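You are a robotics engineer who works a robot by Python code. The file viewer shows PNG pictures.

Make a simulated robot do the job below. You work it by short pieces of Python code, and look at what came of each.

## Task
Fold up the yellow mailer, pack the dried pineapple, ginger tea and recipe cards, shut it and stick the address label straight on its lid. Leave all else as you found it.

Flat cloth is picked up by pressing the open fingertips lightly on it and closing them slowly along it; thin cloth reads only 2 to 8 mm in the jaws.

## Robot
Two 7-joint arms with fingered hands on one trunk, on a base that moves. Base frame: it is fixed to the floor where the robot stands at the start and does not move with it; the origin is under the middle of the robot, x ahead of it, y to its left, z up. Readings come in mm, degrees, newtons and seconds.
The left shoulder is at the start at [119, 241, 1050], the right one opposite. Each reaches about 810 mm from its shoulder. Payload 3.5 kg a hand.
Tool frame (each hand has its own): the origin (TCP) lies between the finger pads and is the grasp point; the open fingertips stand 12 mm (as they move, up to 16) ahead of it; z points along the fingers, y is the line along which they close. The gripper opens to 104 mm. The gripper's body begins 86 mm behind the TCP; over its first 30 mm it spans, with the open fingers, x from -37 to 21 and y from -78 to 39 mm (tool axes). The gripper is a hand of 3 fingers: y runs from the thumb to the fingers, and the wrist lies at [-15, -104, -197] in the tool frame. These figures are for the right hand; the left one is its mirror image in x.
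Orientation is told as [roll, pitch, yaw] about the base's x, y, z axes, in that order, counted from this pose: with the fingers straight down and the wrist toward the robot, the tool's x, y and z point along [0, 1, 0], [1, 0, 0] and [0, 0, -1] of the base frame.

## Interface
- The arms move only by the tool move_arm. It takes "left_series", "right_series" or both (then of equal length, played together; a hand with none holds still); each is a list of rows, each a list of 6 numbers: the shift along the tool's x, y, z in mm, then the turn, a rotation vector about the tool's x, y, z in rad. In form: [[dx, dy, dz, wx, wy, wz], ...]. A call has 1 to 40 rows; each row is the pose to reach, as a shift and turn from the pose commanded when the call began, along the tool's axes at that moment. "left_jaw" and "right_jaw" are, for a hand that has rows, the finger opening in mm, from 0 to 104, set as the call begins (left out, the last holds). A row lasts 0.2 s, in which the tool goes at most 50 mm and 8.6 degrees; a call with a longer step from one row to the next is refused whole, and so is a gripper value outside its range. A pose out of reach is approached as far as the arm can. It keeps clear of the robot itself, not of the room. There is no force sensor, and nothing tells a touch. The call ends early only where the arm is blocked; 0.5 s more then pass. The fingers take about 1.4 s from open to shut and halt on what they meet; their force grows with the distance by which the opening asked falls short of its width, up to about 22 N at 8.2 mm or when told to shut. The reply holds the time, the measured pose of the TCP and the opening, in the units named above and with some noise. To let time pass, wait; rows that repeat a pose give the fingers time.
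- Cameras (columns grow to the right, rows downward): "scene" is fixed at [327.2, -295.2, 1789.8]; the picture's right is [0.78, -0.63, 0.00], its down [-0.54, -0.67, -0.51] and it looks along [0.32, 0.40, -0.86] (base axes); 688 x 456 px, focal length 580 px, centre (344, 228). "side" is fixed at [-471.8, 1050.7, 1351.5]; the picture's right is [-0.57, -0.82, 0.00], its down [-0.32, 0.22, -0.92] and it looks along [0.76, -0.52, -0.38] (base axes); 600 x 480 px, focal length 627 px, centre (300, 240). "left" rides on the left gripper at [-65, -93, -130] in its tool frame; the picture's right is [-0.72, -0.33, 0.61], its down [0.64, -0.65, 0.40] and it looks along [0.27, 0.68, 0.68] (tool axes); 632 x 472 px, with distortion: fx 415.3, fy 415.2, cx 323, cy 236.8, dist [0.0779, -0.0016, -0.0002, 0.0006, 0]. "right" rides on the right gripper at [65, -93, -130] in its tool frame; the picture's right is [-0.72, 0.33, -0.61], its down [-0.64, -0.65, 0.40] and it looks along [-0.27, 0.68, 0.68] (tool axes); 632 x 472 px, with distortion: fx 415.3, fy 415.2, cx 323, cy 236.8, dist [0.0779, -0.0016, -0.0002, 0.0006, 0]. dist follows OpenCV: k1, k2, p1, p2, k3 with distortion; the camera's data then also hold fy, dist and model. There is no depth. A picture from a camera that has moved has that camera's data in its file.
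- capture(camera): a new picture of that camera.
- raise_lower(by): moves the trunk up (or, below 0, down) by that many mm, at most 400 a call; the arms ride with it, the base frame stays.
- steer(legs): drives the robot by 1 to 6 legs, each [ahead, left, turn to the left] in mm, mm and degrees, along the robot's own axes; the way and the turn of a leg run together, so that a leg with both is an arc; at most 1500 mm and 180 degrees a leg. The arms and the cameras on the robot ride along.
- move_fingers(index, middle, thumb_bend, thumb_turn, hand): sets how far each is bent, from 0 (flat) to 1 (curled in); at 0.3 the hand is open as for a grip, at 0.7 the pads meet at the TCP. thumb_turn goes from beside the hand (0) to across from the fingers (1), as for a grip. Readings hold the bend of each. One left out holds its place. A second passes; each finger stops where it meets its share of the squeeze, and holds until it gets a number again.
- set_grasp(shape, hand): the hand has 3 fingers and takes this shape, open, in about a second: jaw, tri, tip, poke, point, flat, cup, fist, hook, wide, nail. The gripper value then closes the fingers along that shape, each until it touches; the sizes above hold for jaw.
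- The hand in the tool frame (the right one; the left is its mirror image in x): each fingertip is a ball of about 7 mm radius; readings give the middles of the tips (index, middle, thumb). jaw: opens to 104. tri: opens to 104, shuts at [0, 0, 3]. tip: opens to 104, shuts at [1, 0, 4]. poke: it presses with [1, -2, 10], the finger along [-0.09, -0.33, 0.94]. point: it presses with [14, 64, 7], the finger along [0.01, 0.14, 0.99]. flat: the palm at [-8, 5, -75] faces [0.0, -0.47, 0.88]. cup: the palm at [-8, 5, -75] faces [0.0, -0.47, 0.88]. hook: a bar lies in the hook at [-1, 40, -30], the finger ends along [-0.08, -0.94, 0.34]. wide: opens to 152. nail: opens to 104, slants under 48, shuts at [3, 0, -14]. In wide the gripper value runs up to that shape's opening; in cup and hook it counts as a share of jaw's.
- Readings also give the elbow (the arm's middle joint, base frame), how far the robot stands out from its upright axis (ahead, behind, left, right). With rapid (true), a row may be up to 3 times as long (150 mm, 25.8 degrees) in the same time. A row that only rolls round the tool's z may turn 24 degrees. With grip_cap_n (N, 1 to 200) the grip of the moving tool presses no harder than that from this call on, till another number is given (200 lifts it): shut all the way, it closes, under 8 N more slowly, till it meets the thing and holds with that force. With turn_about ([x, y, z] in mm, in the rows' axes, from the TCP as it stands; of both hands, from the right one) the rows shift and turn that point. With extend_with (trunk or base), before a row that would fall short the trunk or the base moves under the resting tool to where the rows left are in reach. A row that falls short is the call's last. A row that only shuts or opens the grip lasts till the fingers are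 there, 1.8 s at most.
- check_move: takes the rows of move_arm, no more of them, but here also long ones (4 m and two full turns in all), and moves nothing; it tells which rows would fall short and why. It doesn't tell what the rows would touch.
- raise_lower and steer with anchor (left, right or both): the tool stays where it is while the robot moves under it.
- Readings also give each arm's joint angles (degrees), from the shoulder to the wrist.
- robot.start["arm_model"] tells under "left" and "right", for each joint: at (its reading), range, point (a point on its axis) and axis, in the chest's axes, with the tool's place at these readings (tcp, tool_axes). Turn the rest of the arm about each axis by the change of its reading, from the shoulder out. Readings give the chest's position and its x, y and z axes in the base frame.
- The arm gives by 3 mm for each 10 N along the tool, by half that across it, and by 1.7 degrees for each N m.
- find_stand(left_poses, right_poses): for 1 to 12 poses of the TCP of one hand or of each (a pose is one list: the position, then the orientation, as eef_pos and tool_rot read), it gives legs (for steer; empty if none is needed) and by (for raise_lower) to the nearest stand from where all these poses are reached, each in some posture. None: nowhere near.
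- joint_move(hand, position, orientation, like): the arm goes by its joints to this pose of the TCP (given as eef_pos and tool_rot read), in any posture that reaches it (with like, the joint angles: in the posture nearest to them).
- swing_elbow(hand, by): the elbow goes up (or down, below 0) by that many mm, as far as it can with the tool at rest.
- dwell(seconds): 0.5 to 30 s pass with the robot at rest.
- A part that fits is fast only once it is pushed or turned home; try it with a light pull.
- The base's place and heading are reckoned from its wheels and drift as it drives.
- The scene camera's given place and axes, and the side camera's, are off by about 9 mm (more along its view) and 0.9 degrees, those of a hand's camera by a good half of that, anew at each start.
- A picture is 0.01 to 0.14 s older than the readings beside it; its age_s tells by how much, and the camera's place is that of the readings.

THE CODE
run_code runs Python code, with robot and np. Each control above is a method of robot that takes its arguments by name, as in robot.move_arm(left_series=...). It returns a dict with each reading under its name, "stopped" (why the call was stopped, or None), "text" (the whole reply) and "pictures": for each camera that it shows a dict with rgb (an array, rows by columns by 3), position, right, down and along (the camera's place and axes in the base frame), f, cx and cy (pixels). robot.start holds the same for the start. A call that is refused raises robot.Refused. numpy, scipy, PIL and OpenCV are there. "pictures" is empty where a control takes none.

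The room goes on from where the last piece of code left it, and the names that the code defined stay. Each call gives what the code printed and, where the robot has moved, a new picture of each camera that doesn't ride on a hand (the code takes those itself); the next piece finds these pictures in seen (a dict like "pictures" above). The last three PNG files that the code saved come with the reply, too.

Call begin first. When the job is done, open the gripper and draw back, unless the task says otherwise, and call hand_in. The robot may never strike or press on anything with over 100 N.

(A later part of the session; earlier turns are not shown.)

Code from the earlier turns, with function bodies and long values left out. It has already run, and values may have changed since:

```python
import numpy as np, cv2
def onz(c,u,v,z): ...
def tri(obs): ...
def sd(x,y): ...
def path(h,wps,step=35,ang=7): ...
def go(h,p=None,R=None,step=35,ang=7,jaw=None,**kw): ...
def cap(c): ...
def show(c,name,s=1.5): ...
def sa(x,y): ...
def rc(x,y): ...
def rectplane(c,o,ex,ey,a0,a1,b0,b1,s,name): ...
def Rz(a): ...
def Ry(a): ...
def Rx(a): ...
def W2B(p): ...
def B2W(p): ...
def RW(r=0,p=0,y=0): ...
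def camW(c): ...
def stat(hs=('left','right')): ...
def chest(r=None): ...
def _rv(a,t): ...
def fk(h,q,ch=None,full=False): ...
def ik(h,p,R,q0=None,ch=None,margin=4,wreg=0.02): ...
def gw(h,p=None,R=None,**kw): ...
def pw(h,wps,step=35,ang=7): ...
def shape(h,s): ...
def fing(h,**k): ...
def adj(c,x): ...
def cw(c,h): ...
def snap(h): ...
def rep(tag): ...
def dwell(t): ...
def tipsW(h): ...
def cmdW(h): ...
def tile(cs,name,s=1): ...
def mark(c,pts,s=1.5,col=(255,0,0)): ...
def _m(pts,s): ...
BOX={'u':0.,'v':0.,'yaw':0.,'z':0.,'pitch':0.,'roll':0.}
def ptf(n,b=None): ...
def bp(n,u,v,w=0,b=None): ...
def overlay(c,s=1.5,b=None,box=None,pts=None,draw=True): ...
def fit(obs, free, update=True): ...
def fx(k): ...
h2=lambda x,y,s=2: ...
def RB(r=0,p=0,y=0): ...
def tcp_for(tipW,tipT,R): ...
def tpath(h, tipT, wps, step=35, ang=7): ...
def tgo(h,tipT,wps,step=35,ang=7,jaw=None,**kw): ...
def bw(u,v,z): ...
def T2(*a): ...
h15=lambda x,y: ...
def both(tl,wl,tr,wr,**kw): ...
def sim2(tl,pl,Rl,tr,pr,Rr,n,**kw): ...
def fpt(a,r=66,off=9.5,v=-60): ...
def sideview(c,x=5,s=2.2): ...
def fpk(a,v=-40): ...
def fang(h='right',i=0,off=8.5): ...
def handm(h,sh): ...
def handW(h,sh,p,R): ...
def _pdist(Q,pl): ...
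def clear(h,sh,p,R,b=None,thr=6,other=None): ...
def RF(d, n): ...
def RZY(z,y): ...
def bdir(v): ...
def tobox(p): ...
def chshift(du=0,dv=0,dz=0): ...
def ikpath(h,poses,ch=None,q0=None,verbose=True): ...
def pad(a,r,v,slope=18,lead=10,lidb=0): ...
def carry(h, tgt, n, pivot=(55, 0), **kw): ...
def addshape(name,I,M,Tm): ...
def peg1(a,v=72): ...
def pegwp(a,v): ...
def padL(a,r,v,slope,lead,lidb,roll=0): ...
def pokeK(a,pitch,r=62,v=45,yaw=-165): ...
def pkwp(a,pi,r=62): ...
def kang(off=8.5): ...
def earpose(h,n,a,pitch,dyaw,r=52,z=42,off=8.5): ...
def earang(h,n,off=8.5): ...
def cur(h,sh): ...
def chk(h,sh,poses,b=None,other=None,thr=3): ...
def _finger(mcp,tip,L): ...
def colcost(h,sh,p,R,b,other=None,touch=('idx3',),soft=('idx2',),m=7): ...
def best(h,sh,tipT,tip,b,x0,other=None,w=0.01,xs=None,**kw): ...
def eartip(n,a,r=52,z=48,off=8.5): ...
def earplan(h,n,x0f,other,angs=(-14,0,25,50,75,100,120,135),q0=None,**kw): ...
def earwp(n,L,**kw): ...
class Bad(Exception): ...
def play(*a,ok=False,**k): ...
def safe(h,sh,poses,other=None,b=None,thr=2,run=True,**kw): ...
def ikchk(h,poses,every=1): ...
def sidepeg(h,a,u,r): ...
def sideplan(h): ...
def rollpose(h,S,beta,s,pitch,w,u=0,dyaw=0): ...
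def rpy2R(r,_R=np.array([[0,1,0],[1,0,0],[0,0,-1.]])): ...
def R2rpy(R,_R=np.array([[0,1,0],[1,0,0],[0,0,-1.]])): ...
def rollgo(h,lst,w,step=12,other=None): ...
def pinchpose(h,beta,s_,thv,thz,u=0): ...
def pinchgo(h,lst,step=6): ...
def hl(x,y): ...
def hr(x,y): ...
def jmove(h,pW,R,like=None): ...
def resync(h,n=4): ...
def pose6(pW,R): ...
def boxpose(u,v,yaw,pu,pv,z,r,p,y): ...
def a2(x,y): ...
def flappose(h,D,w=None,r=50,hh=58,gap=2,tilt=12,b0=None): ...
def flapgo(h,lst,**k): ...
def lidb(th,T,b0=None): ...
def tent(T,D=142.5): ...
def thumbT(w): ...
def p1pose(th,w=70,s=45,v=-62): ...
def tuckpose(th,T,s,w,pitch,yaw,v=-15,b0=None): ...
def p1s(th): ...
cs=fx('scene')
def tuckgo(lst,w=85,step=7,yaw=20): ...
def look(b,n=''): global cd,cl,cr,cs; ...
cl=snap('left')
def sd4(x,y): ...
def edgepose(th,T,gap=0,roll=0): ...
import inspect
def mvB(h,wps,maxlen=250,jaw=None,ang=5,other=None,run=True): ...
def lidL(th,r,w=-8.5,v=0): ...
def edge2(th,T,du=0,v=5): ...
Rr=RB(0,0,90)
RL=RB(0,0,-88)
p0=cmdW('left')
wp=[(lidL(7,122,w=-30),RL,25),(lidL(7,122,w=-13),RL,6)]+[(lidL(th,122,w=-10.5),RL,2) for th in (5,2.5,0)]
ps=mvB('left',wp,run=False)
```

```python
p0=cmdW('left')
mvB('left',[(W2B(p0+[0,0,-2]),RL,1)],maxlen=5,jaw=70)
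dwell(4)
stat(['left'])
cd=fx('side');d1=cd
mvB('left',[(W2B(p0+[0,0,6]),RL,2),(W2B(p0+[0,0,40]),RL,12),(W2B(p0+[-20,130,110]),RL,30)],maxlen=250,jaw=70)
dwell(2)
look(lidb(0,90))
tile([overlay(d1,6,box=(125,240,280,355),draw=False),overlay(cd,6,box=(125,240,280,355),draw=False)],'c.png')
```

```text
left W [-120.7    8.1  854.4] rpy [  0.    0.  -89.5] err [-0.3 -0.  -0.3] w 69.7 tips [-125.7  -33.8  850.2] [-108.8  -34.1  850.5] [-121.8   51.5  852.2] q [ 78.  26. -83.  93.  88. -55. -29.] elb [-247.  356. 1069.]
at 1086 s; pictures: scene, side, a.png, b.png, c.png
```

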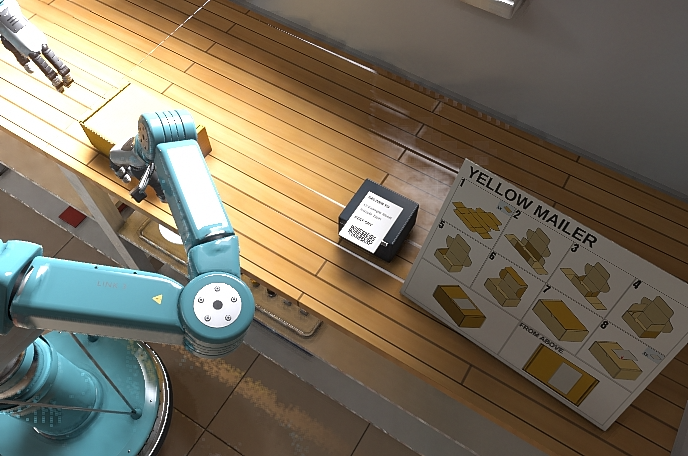

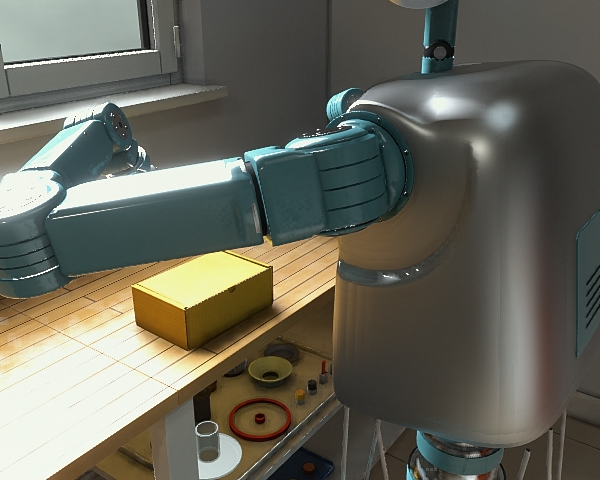

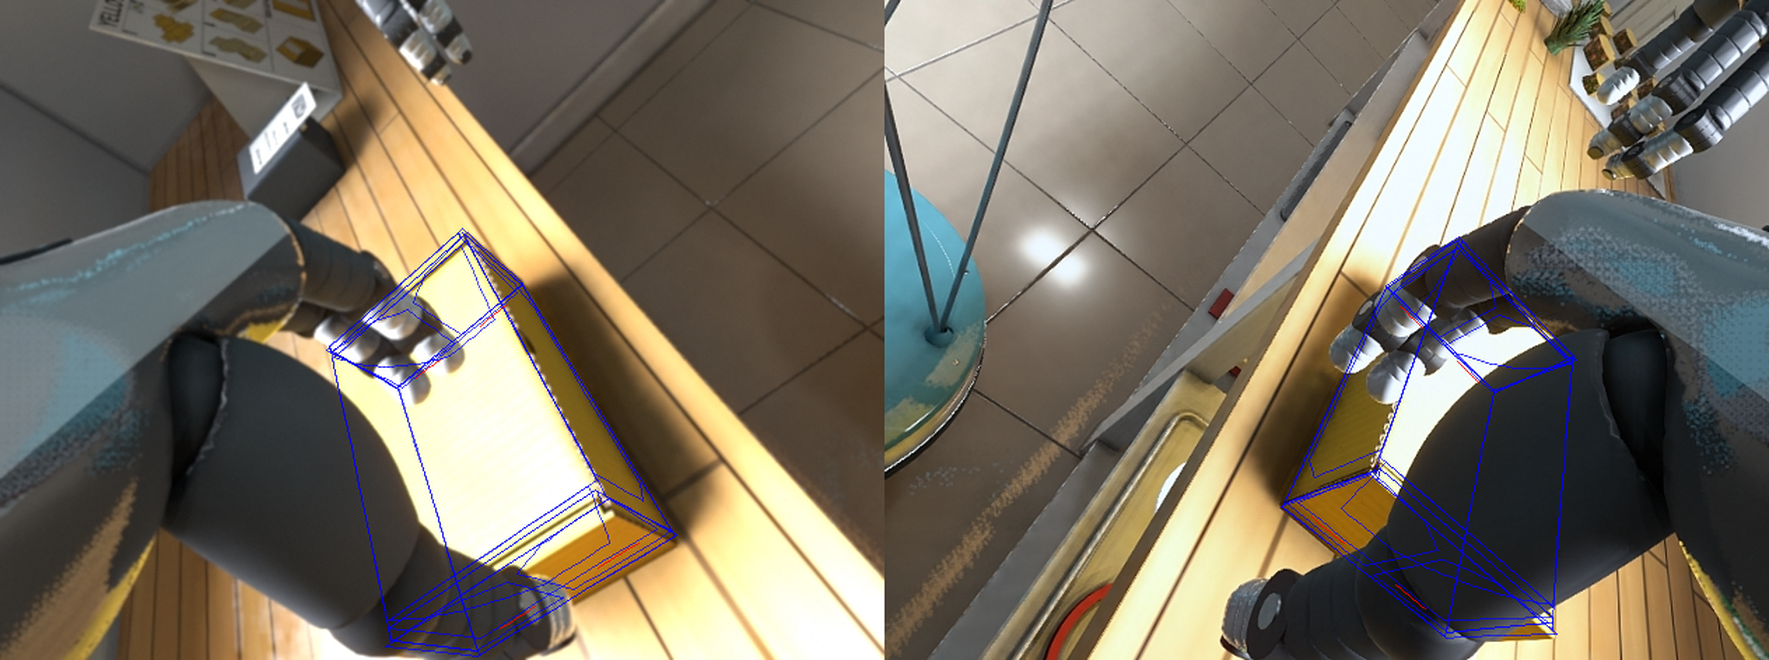

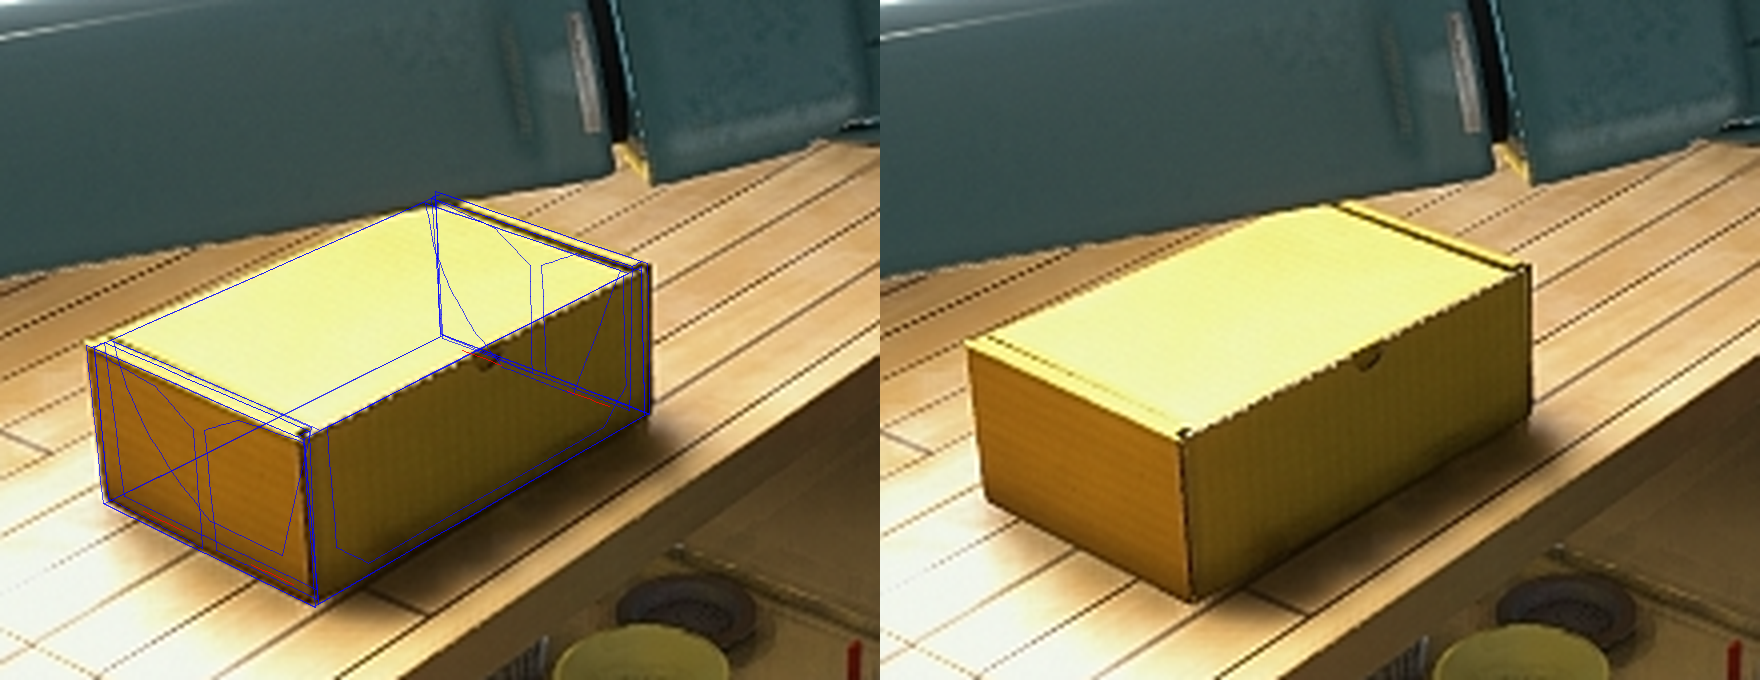

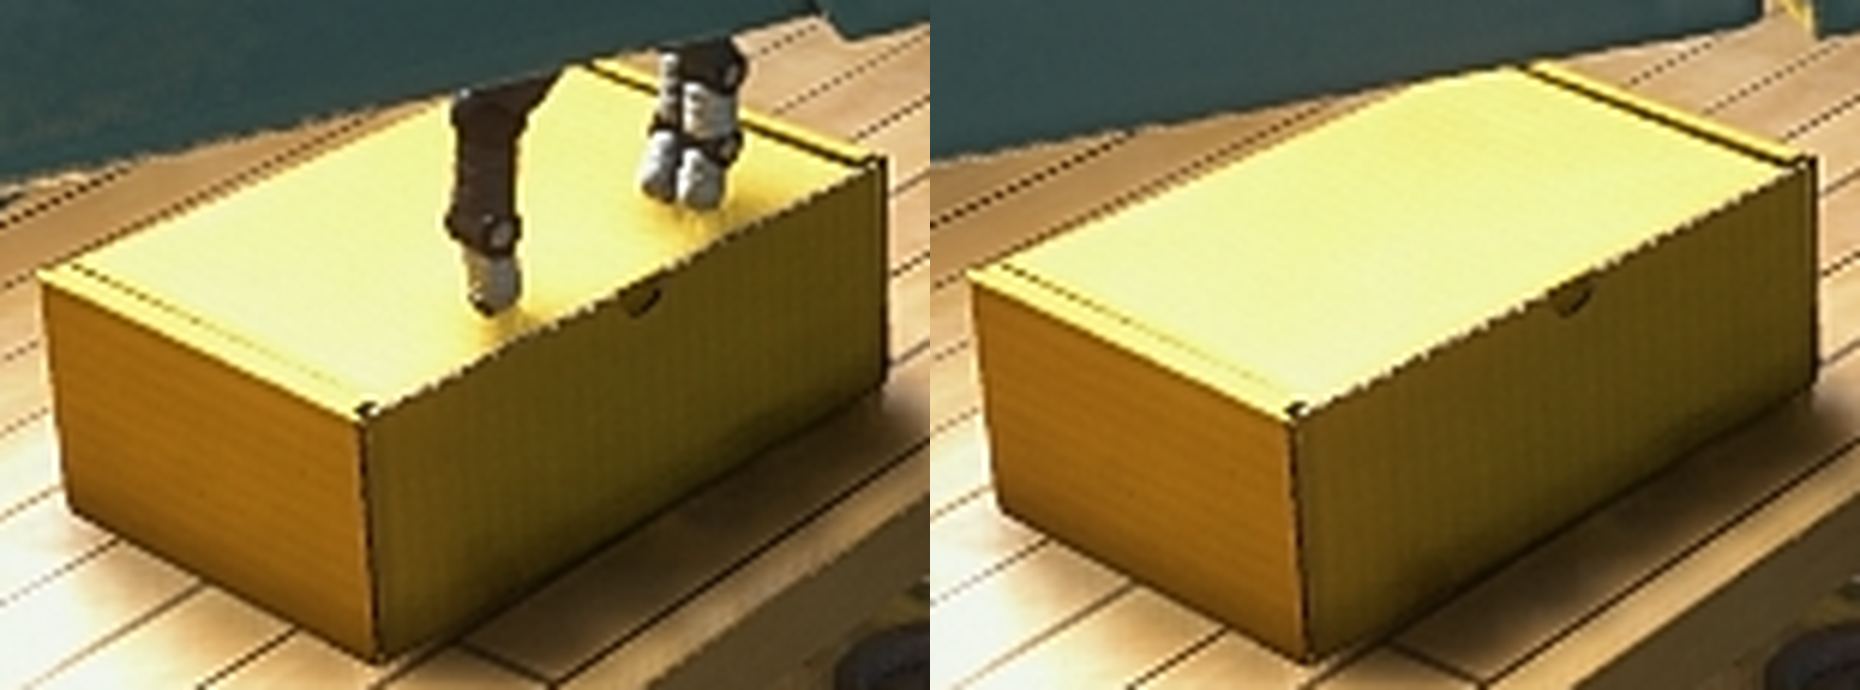

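```python
BOX.update(lidb(-0.7,90))
CAMT={'right':np.array([65,-93,-130.]),'left':np.array([-65,-93,-130.])}
CAX={'right':np.array([[-0.72,0.33,-0.61],[-0.64,-0.65,0.40],[-0.27,0.68,0.68]]),'left':np.array([[-0.72,-0.33,0.61],[0.64,-0.65,0.40],[0.27,0.68,0.68]])}
def viewpose(h,tW,R,d,px=None):
    px=px or ((230,170) if h=='right' else (415,170))
    v=CAX[h].T@np.array([(px[0]-323)/415,(px[1]-237)/415,1]);v/=np.linalg.norm(v)
    cam=W2B(np.array(tW,float))-d*(R@v)
    return cam-R@CAMT[h],R
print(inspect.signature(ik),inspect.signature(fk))
for pi,ya in [(20,0),(30,0),(40,0),(30,-20),(30,20),(45,20)]:
    p,R=viewpose('right',[-12,-515,842],RW(0,pi,ya),230)
    print(pi,ya,B2W(p),B2W(p+R@CAMT['right']),B2W(p+R@np.array([-15,-104,-197])))
print(robot.start['arm_model']['right'] if True else '')
```

```text
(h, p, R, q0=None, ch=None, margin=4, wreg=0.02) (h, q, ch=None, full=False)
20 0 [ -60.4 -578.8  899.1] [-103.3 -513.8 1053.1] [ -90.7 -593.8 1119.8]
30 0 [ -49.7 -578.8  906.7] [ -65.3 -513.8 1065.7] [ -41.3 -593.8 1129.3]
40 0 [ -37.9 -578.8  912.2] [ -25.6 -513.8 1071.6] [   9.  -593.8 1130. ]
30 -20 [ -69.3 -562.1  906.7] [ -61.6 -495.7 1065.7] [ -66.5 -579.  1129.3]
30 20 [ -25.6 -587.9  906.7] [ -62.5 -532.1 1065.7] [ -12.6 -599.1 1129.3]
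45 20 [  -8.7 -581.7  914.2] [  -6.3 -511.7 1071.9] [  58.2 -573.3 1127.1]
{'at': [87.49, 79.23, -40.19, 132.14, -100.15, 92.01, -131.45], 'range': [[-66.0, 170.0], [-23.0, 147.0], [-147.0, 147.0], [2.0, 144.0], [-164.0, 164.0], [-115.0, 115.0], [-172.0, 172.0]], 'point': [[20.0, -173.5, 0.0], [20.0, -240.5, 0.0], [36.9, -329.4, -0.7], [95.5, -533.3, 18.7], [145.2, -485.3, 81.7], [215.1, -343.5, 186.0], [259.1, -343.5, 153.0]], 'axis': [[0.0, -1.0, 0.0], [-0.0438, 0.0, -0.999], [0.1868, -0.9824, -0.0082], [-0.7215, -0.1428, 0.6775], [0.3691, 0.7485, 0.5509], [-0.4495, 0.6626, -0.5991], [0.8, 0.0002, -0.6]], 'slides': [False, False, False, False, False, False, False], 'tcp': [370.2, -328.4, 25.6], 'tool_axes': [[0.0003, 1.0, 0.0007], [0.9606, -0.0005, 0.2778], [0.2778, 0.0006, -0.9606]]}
at 1086 s; pictures: none, as the robot has not moved
```

```python
tile([overlay(cs,5,box=(320,140,500,310),draw=False),overlay(cl,5,box=(50,0,260,170),draw=False)],'a.png')
show(cs,'b.png',2.5)
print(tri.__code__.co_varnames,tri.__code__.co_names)
```

```text
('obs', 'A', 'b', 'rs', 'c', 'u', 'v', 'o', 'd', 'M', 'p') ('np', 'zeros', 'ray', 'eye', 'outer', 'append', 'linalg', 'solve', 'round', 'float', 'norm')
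at 1086 s; pictures: a.png, b.png
```

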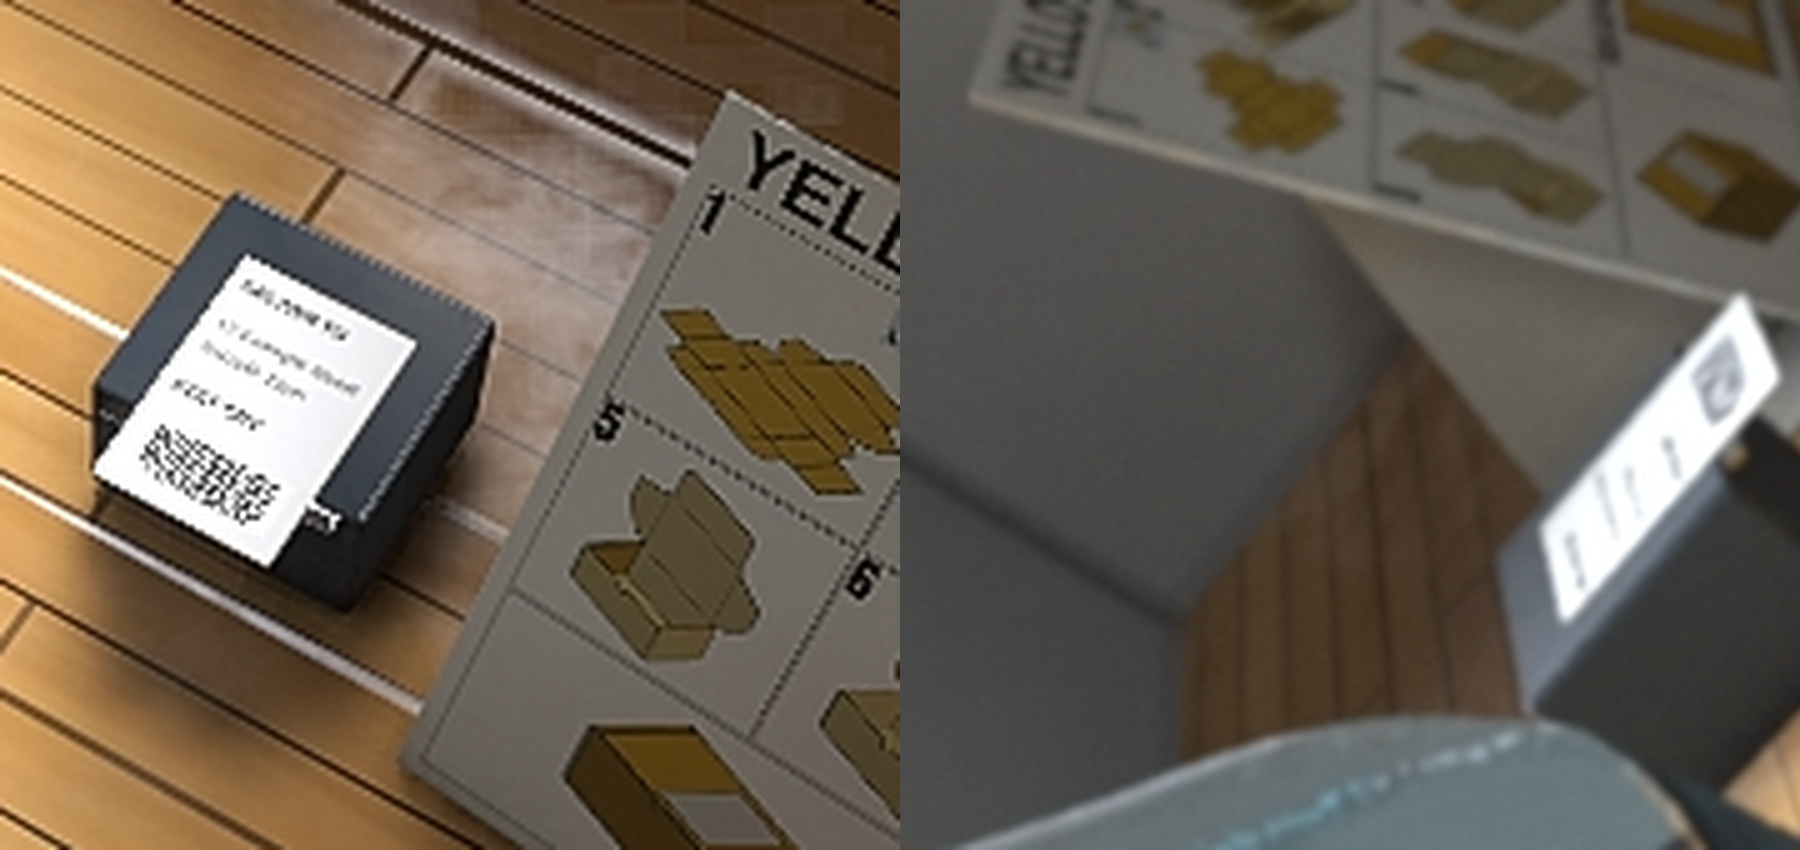

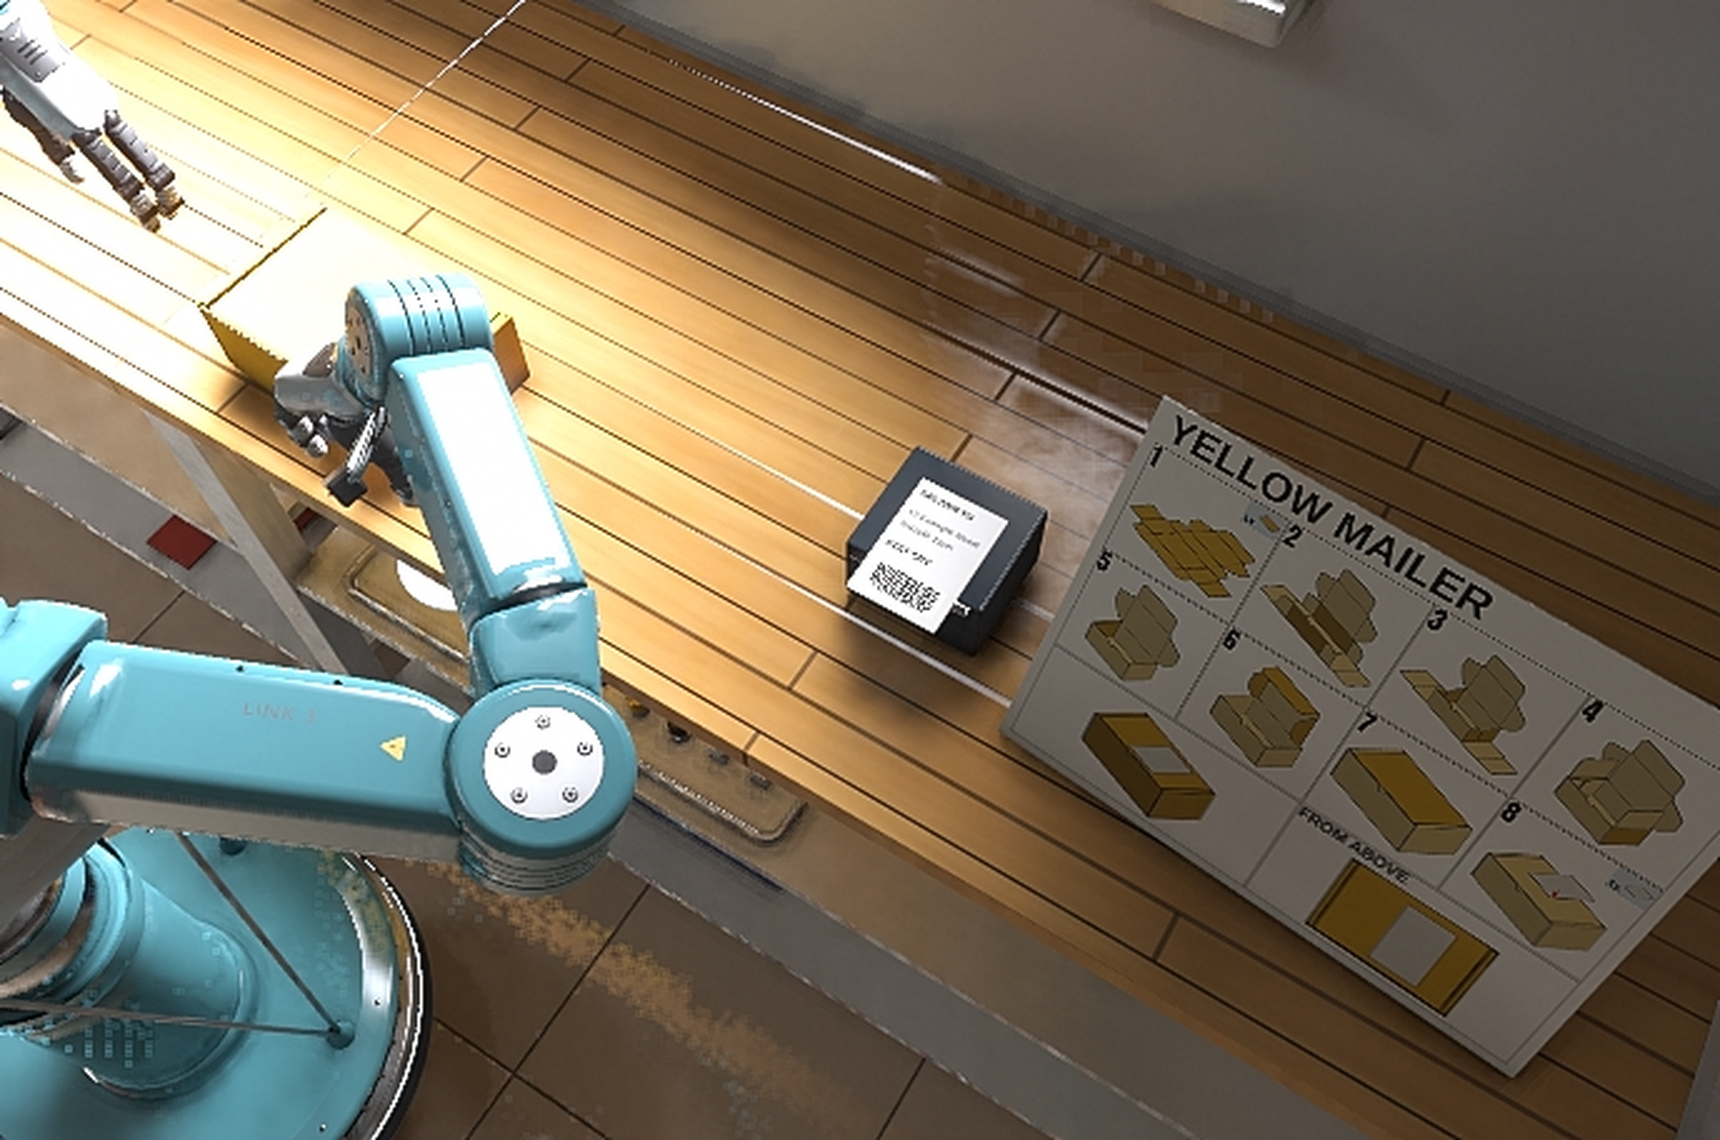

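```python
S=lambda x,y:(cs,320+x/5-.5,140+y/5-.5)
L=lambda x,y:(cl,50+(x-900)/5-.5,y/5-.5)
for n,a,b_ in [('sheet TL',S(730,92),L(968,100)),('lab farL',S(243,254),L(1565,625)),('lab farR',S(418,344),L(1538,530)),('lab nearL',S(92,470),L(1783,372)),('lab nearR',S(270,568),L(1742,290)),('prn nearL',S(93,385),L(1725,480)),('prn farL',S(233,192),L(1530,712))]:
    print(n,tri([a,b_]))
print('sheet BL',onz(cs,*S(402,762)[1:],765))
```

```text
sheet TL (array([  77.7, -634.5, 1024.7]), [0.5, 0.5])
lab farL (array([  48.8, -475.2,  835.5]), [0.6, 0.6])
lab farR (array([  51.7, -553.4,  835.5]), [0.7, 0.7])
lab nearL (array([ -66.5, -479.5,  836.6]), [1.2, 1.2])
lab nearR (array([ -64.2, -556.9,  836.5]), [0.1, 0.1])
prn nearL (array([ -32.3, -458.4,  834.6]), [0.3, 0.3])
prn farL (array([  74.6, -455. ,  832. ]), [0.2, 0.2])
sheet BL [ -73.6 -626.   765. ]
at 1086 s; pictures: none, as the robot has not moved
```

```python
p,R=viewpose('right',[-10,-515,838],RW(0,12,0),250)
print(B2W(p),B2W(p+R@CAMT['right']))
wp=[(W2B([-200,-330,950]),RW(0,0,50),35),(p,R,35)]
ps=mvB('right',wp,maxlen=600,run=False);chk('right',70,ps,b=BOX,other=cur('left',70),thr=15)
mvB('right',wp,maxlen=600,jaw=70);dwell(.5)
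stat(['right'])
v1=snap('right');show(v1,'a.png',2.5)
```

```text
[ -76.3 -578.7  904.9] [-140.2 -513.7 1051.4]
right W [ -73.9 -578.   903.7] rpy [ 0.  12.   0.2] err [ 2.4  0.7 -1.2] w 70.0 tips [ -34.  -571.8  891. ] [ -33.2 -588.3  891.6] [-116.7 -578.   909. ] q [ 66.  72. -52.  64.  84. -67. -12.] elb [-401. -512. 1120.]
at 1091 s; pictures: scene, side, a.png
```

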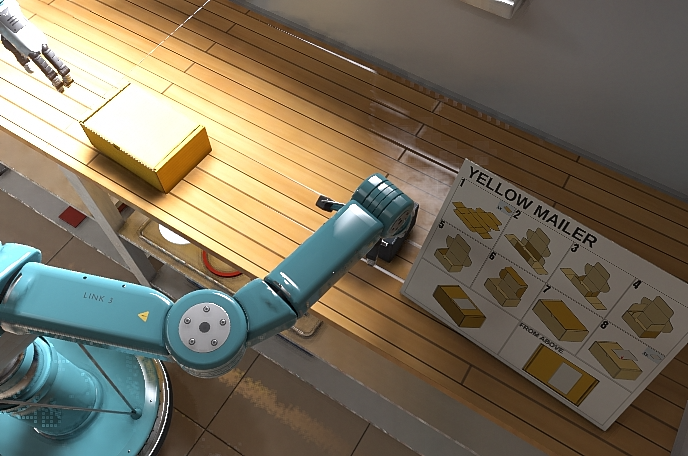

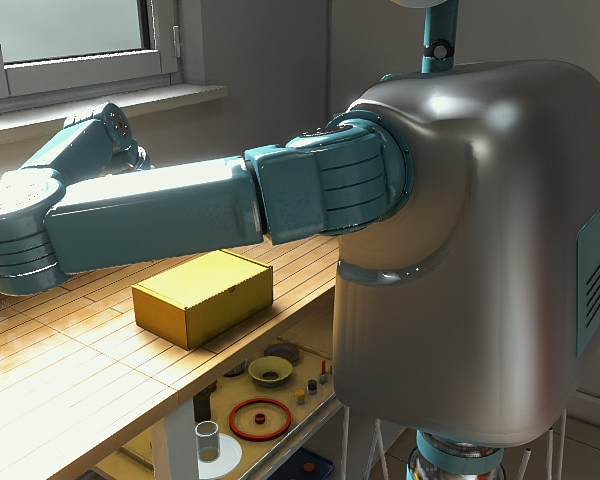

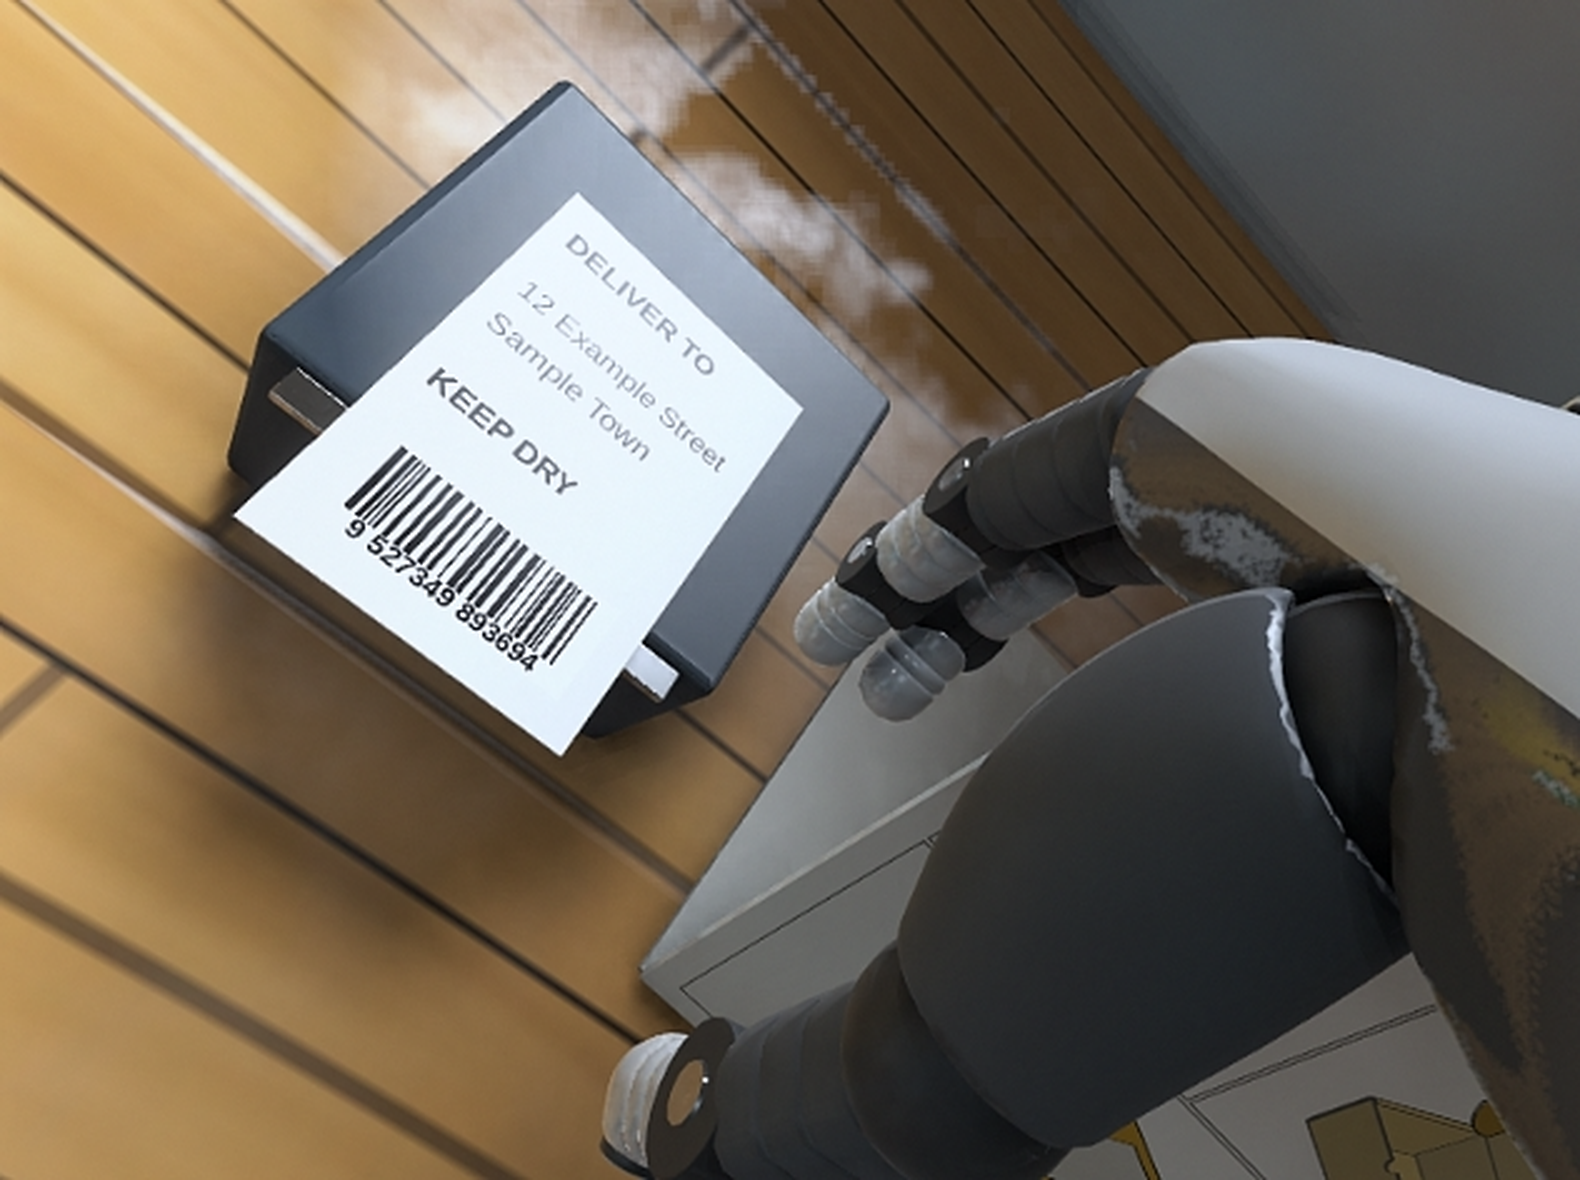

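```python
p,R=viewpose('right',[-30,-515,838],RW(0,-30,0),260)
print(B2W(p),B2W(p+R@CAMT['right']))
wp=[(W2B([-150,-575,900]),RW(0,-5,0),30),(p,R,30)]
ps=mvB('right',wp,maxlen=300,run=False);chk('right',70,ps,b=BOX,other=cur('left',70),thr=15)
mvB('right',wp,maxlen=300,jaw=70);dwell(.5)
stat(['right'])
v2=snap('right');show(v2,'a.png',2.5)
```

```text
[-133.6 -578.7  846.2] [-279.1 -513.7  912.3]
  8 {'printer': 21}
right W [-132.1 -578.3  845.3] rpy [ -0.1 -29.7  -0.1] err [ 1.5  0.4 -0.9] w 70.0 tips [ -93.9 -572.2  862.4] [ -93.7 -588.7  863.3] [-167.7 -578.   820.8] q [ -7.  39.  39.  89.  83. -43. -46.] elb [-550. -435.  944.]
at 1094 s; pictures: scene, side, a.png
```

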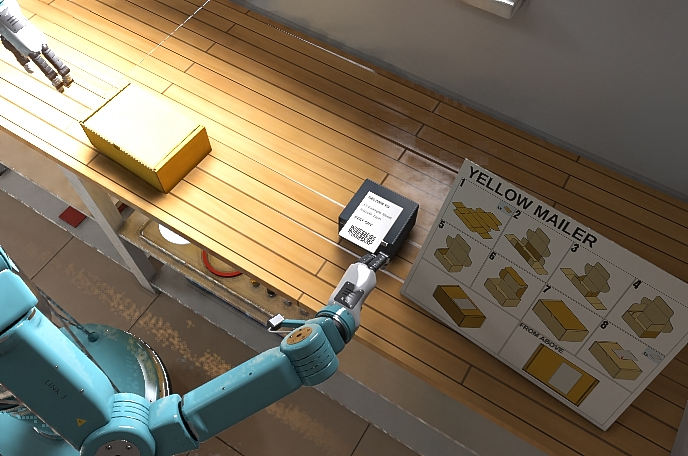

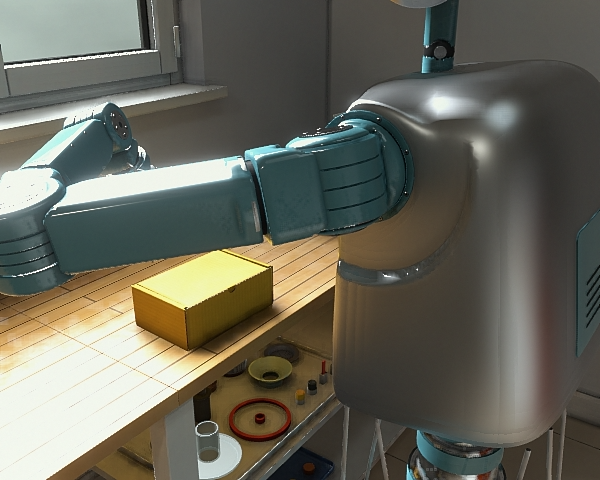

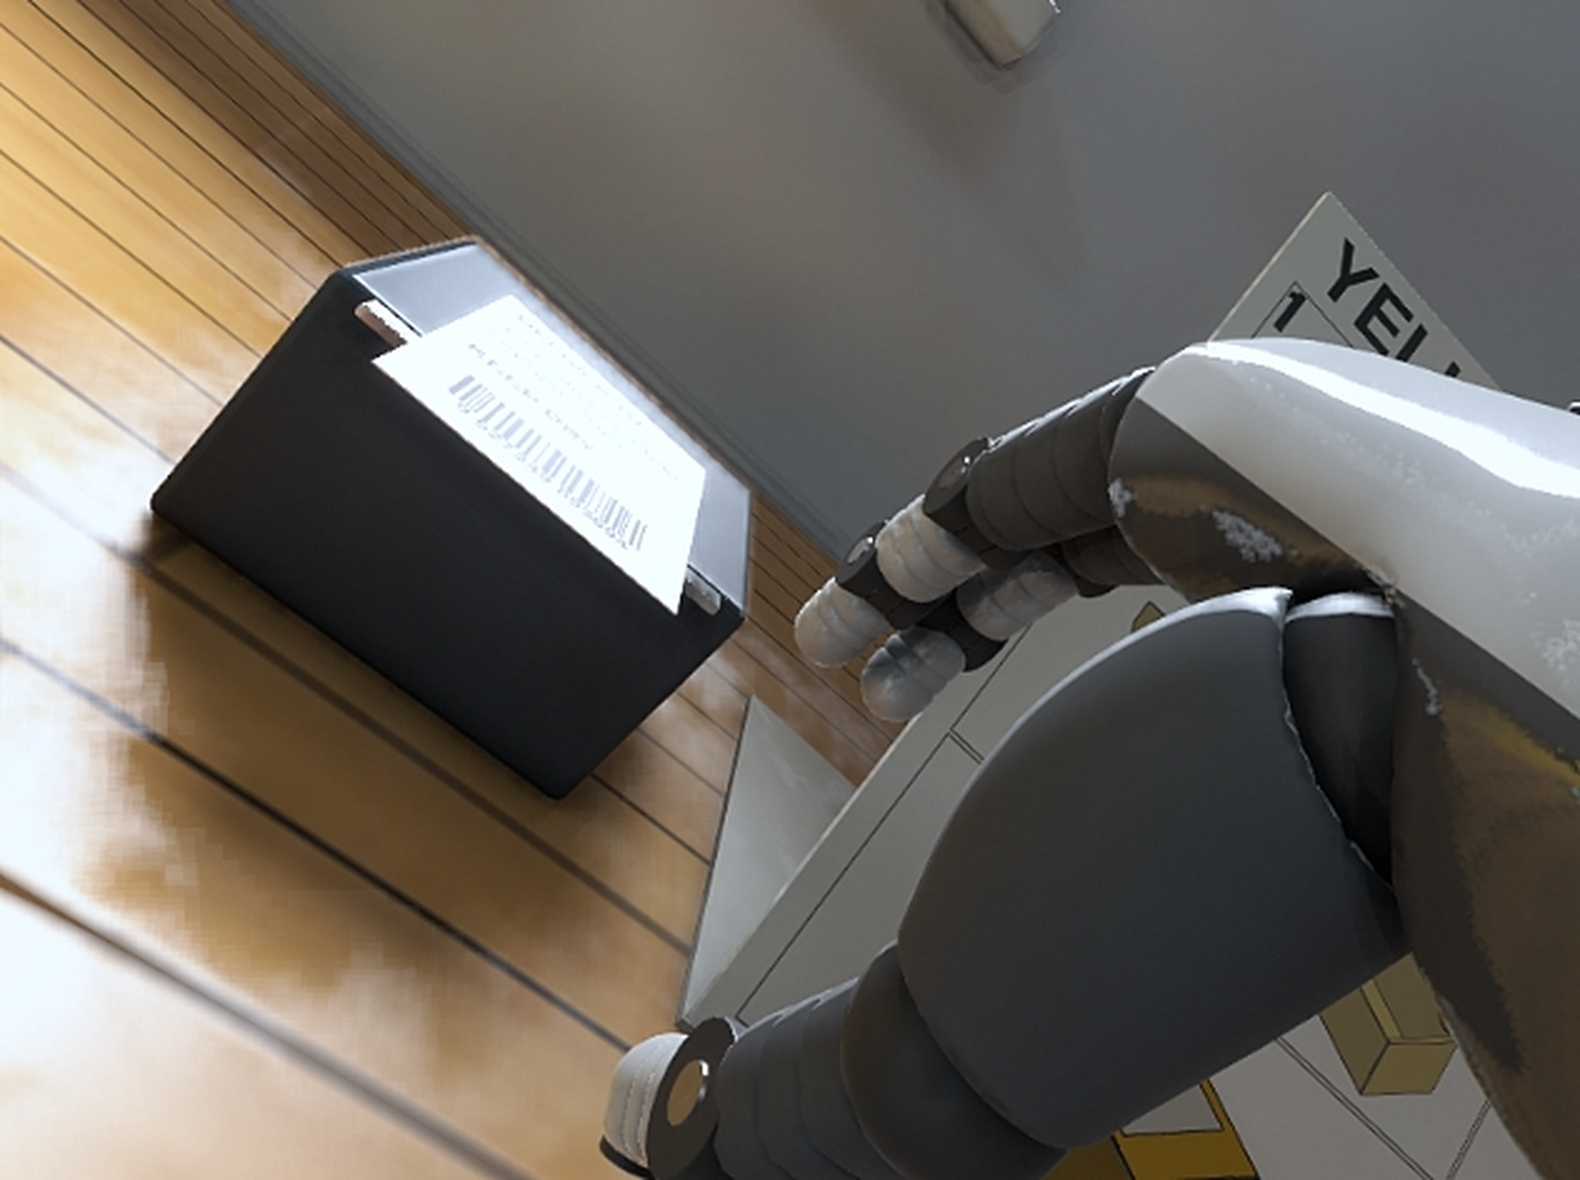

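```python
Q=lambda c,x,y,s=2.5:(c,x/s-.5,y/s-.5)
LAB={}
for n,a,b_ in [('farL',(578,192),(511,295)),('farR',(804,408),(706,466)),('nearL',(232,516),(371,362)),('nearR',(561,757),(678,615)),('barL',(270,388),(357,306)),('barR',(662,697),(715,610)),('prnNL',(264,335),(338,272)),('prnNR',(712,690),(745,617))]:
    r_=tri([Q(v1,*a),Q(v2,*b_)]);LAB[n]=r_[0];print(n,r_)
for a,b_ in [('farL','farR'),('nearL','nearR'),('nearL','farL'),('nearR','farR')]:
    d=LAB[b_]-LAB[a];print(a,b_,np.linalg.norm(d).round(1),np.degrees(np.arctan2(d[1],d[0])).round(2))
```

```text
farL (array([  49.2, -478.1,  832.5]), [0.4, 0.4])
farR (array([  48.6, -554.3,  834.1]), [1.2, 1.2])
nearL (array([ -67.3, -479.6,  832.8]), [0.2, 0.2])
nearR (array([ -66.5, -556.8,  833.3]), [0.3, 0.3])
barL (array([ -41.6, -466.7,  830.6]), [0.1, 0.1])
barR (array([ -40.4, -568.1,  830.6]), [0.5, 0.5])
prnNL (array([ -33.6, -458.6,  830.8]), [0.4, 0.4])
prnNR (array([ -31.3, -577. ,  831.2]), [0.6, 0.6])
farL farR 76.2 -90.4
nearL nearR 77.2 -89.39
nearL farL 116.5 0.72
nearR farR 115.2 1.21
at 1094 s; pictures: none, as the robot has not moved
```

```python
RG=RW(0,-68,0.6)
G=np.array([-57,-517.8,835.])
wp=[(W2B([-150,-550,845]),RW(0,-50,0),25),(W2B(G+[-50,0,0]),RG,25)]
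ps=mvB('right',wp,maxlen=300,run=False);chk('right',44,ps,b=BOX,other=cur('left',70),thr=12)
print(clear('right',44,W2B(G),RG,b=BOX,thr=25),clear('right',0,W2B(G),RG,b=BOX,thr=25))
print(ikchk('right',ps+[(W2B(G),RG),(W2B(G+[0,0,60]),RG)]))
mvB('right',wp,maxlen=300,jaw=44);dwell(.7)
stat(['right'])
v3=snap('right');show(v3,'a.png',2.5)
```

```text
6 {'printer': 23}
  7 {'printer': 15}
{'table': ('cam', 20), 'printer': -8} {'table': ('cam', 20), 'printer': -9}
0
right W [-105.1 -518.2  834.1] rpy [ -0.4 -67.8   1.3] err [ 1.9 -0.4 -0.9] w 44.7 tips [ -90.7 -512.3  859.7] [ -90.3 -528.8  859.2] [-113.5 -518.2  805.6] q [  11.   11.   53.   73.  118.  -59. -109.] elb [-488. -316.  876.]
at 1098 s; pictures: scene, side, a.png
```

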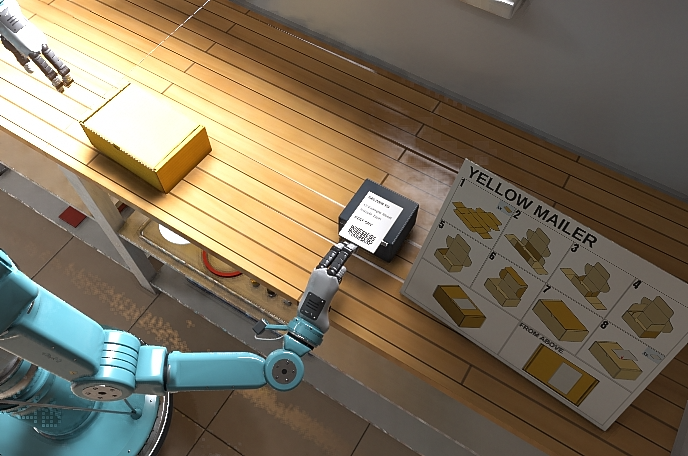

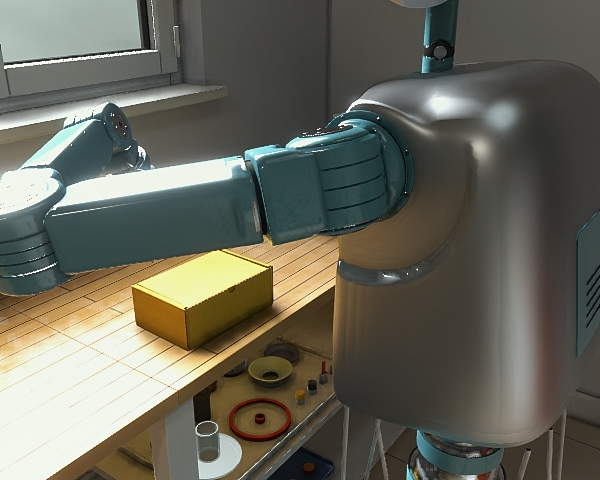

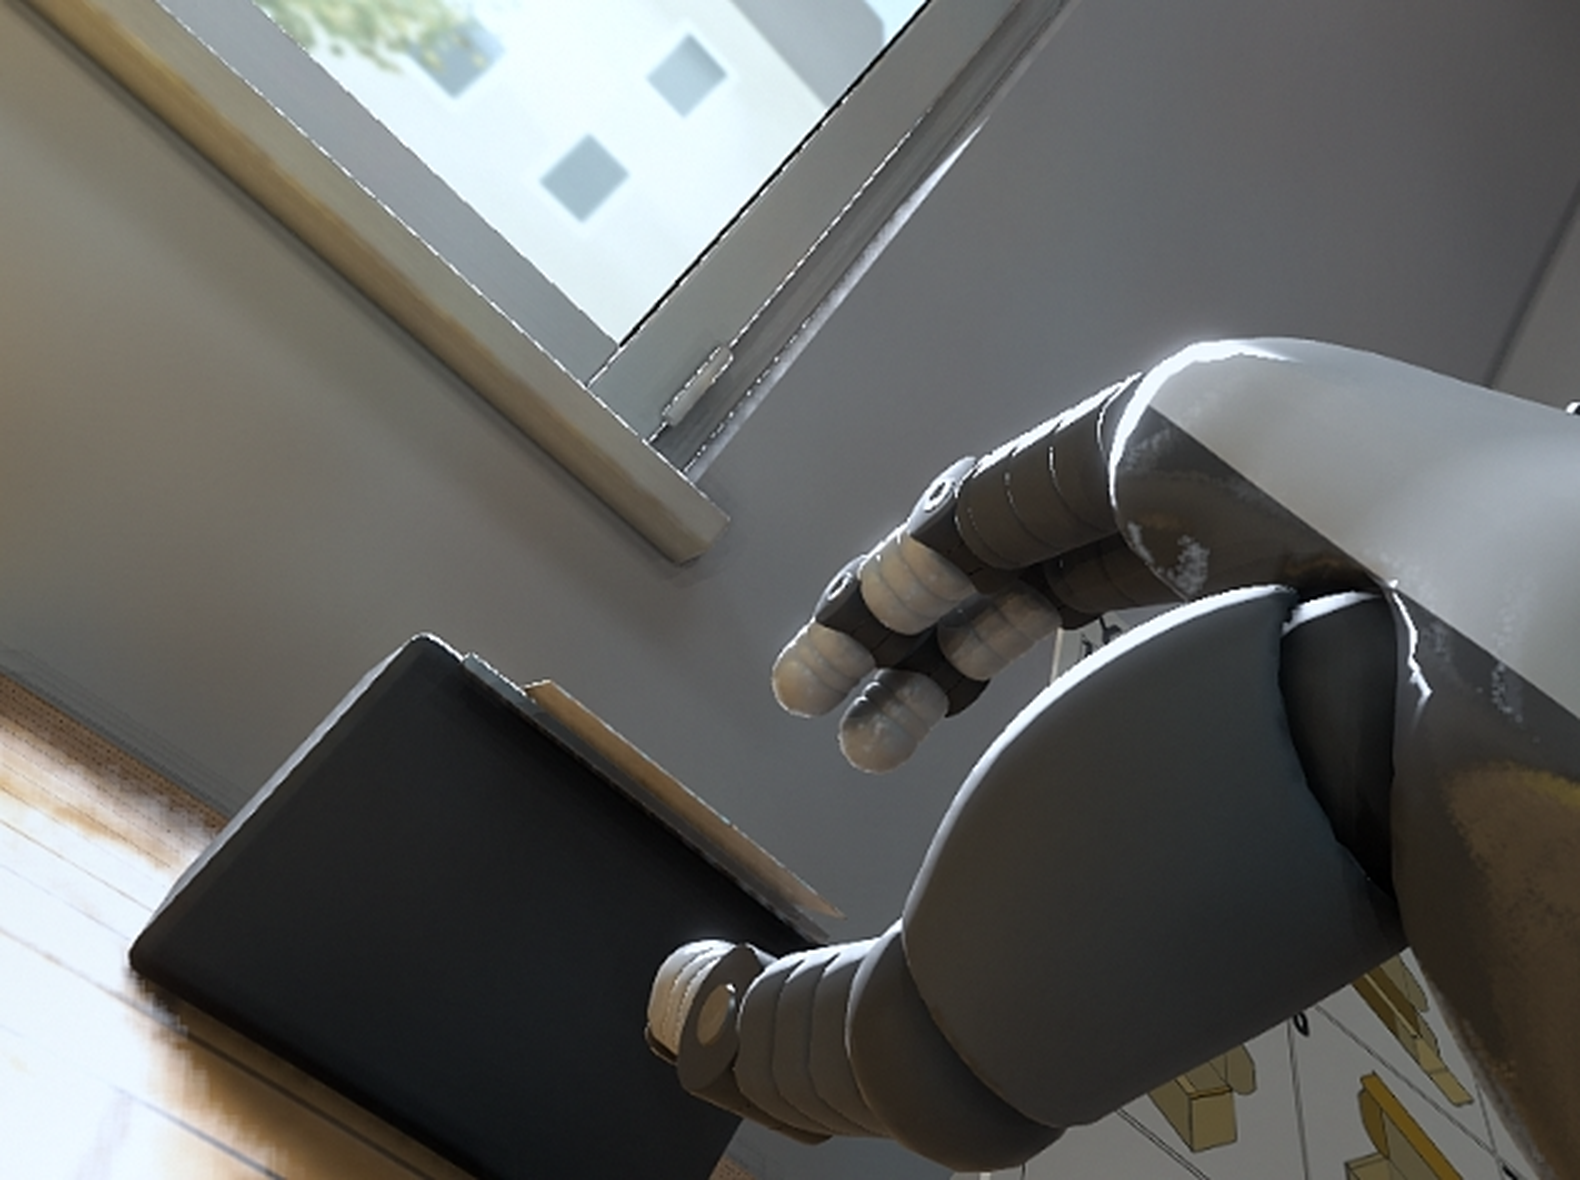

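```python
print(tri([Q(v1,232,516),Q(v2,371,362),Q(v3,548,679)]),tri([Q(v1,561,757),Q(v2,678,615),Q(v3,846,917)]))
print(tri([Q(v1,232,516),Q(v3,548,679)]),tri([Q(v1,561,757),Q(v3,846,917)]))
RG=RW(0,-72,0.3)
print(clear('right',24,W2B(G),RG,b=BOX,thr=25))
mvB('right',[(W2B(G+[-35,0,0]),RG,8),(W2B(G+[-1,0,0]),RG,7)],maxlen=80,jaw=24);dwell(.7)
stat(['right'])
v4=snap('right');cs=fx('scene');tile([overlay(v4,4,box=(150,180,430,440),draw=False),overlay(cs,8,box=(320,170,420,300),draw=False)],'a.png')
```

```text
(array([ -67.3, -479.8,  832.6]), [0.1, 0.4, 0.4]) (array([ -66.1, -556.9,  832.8]), [0.4, 0.4, 0.3])
(array([ -67.3, -480. ,  832.5]), [0.2, 0.2]) (array([ -66.2, -557.1,  832.5]), [0.2, 0.2])
{'table': ('cam', 9), 'printer': -8}
right W [ -56.2 -517.4  833.6] rpy [  0.5 -71.9  -0.3] err [ 1.8  0.4 -1.4] w 21.9 tips [ -45.3 -511.4  850.6] [ -46.6 -528.9  850.4] [ -59.3 -517.4  813.7] q [  21.   13.   52.   60.  119.  -62. -117.] elb [-436. -322.  889.]
at 1100 s; pictures: scene, side
```

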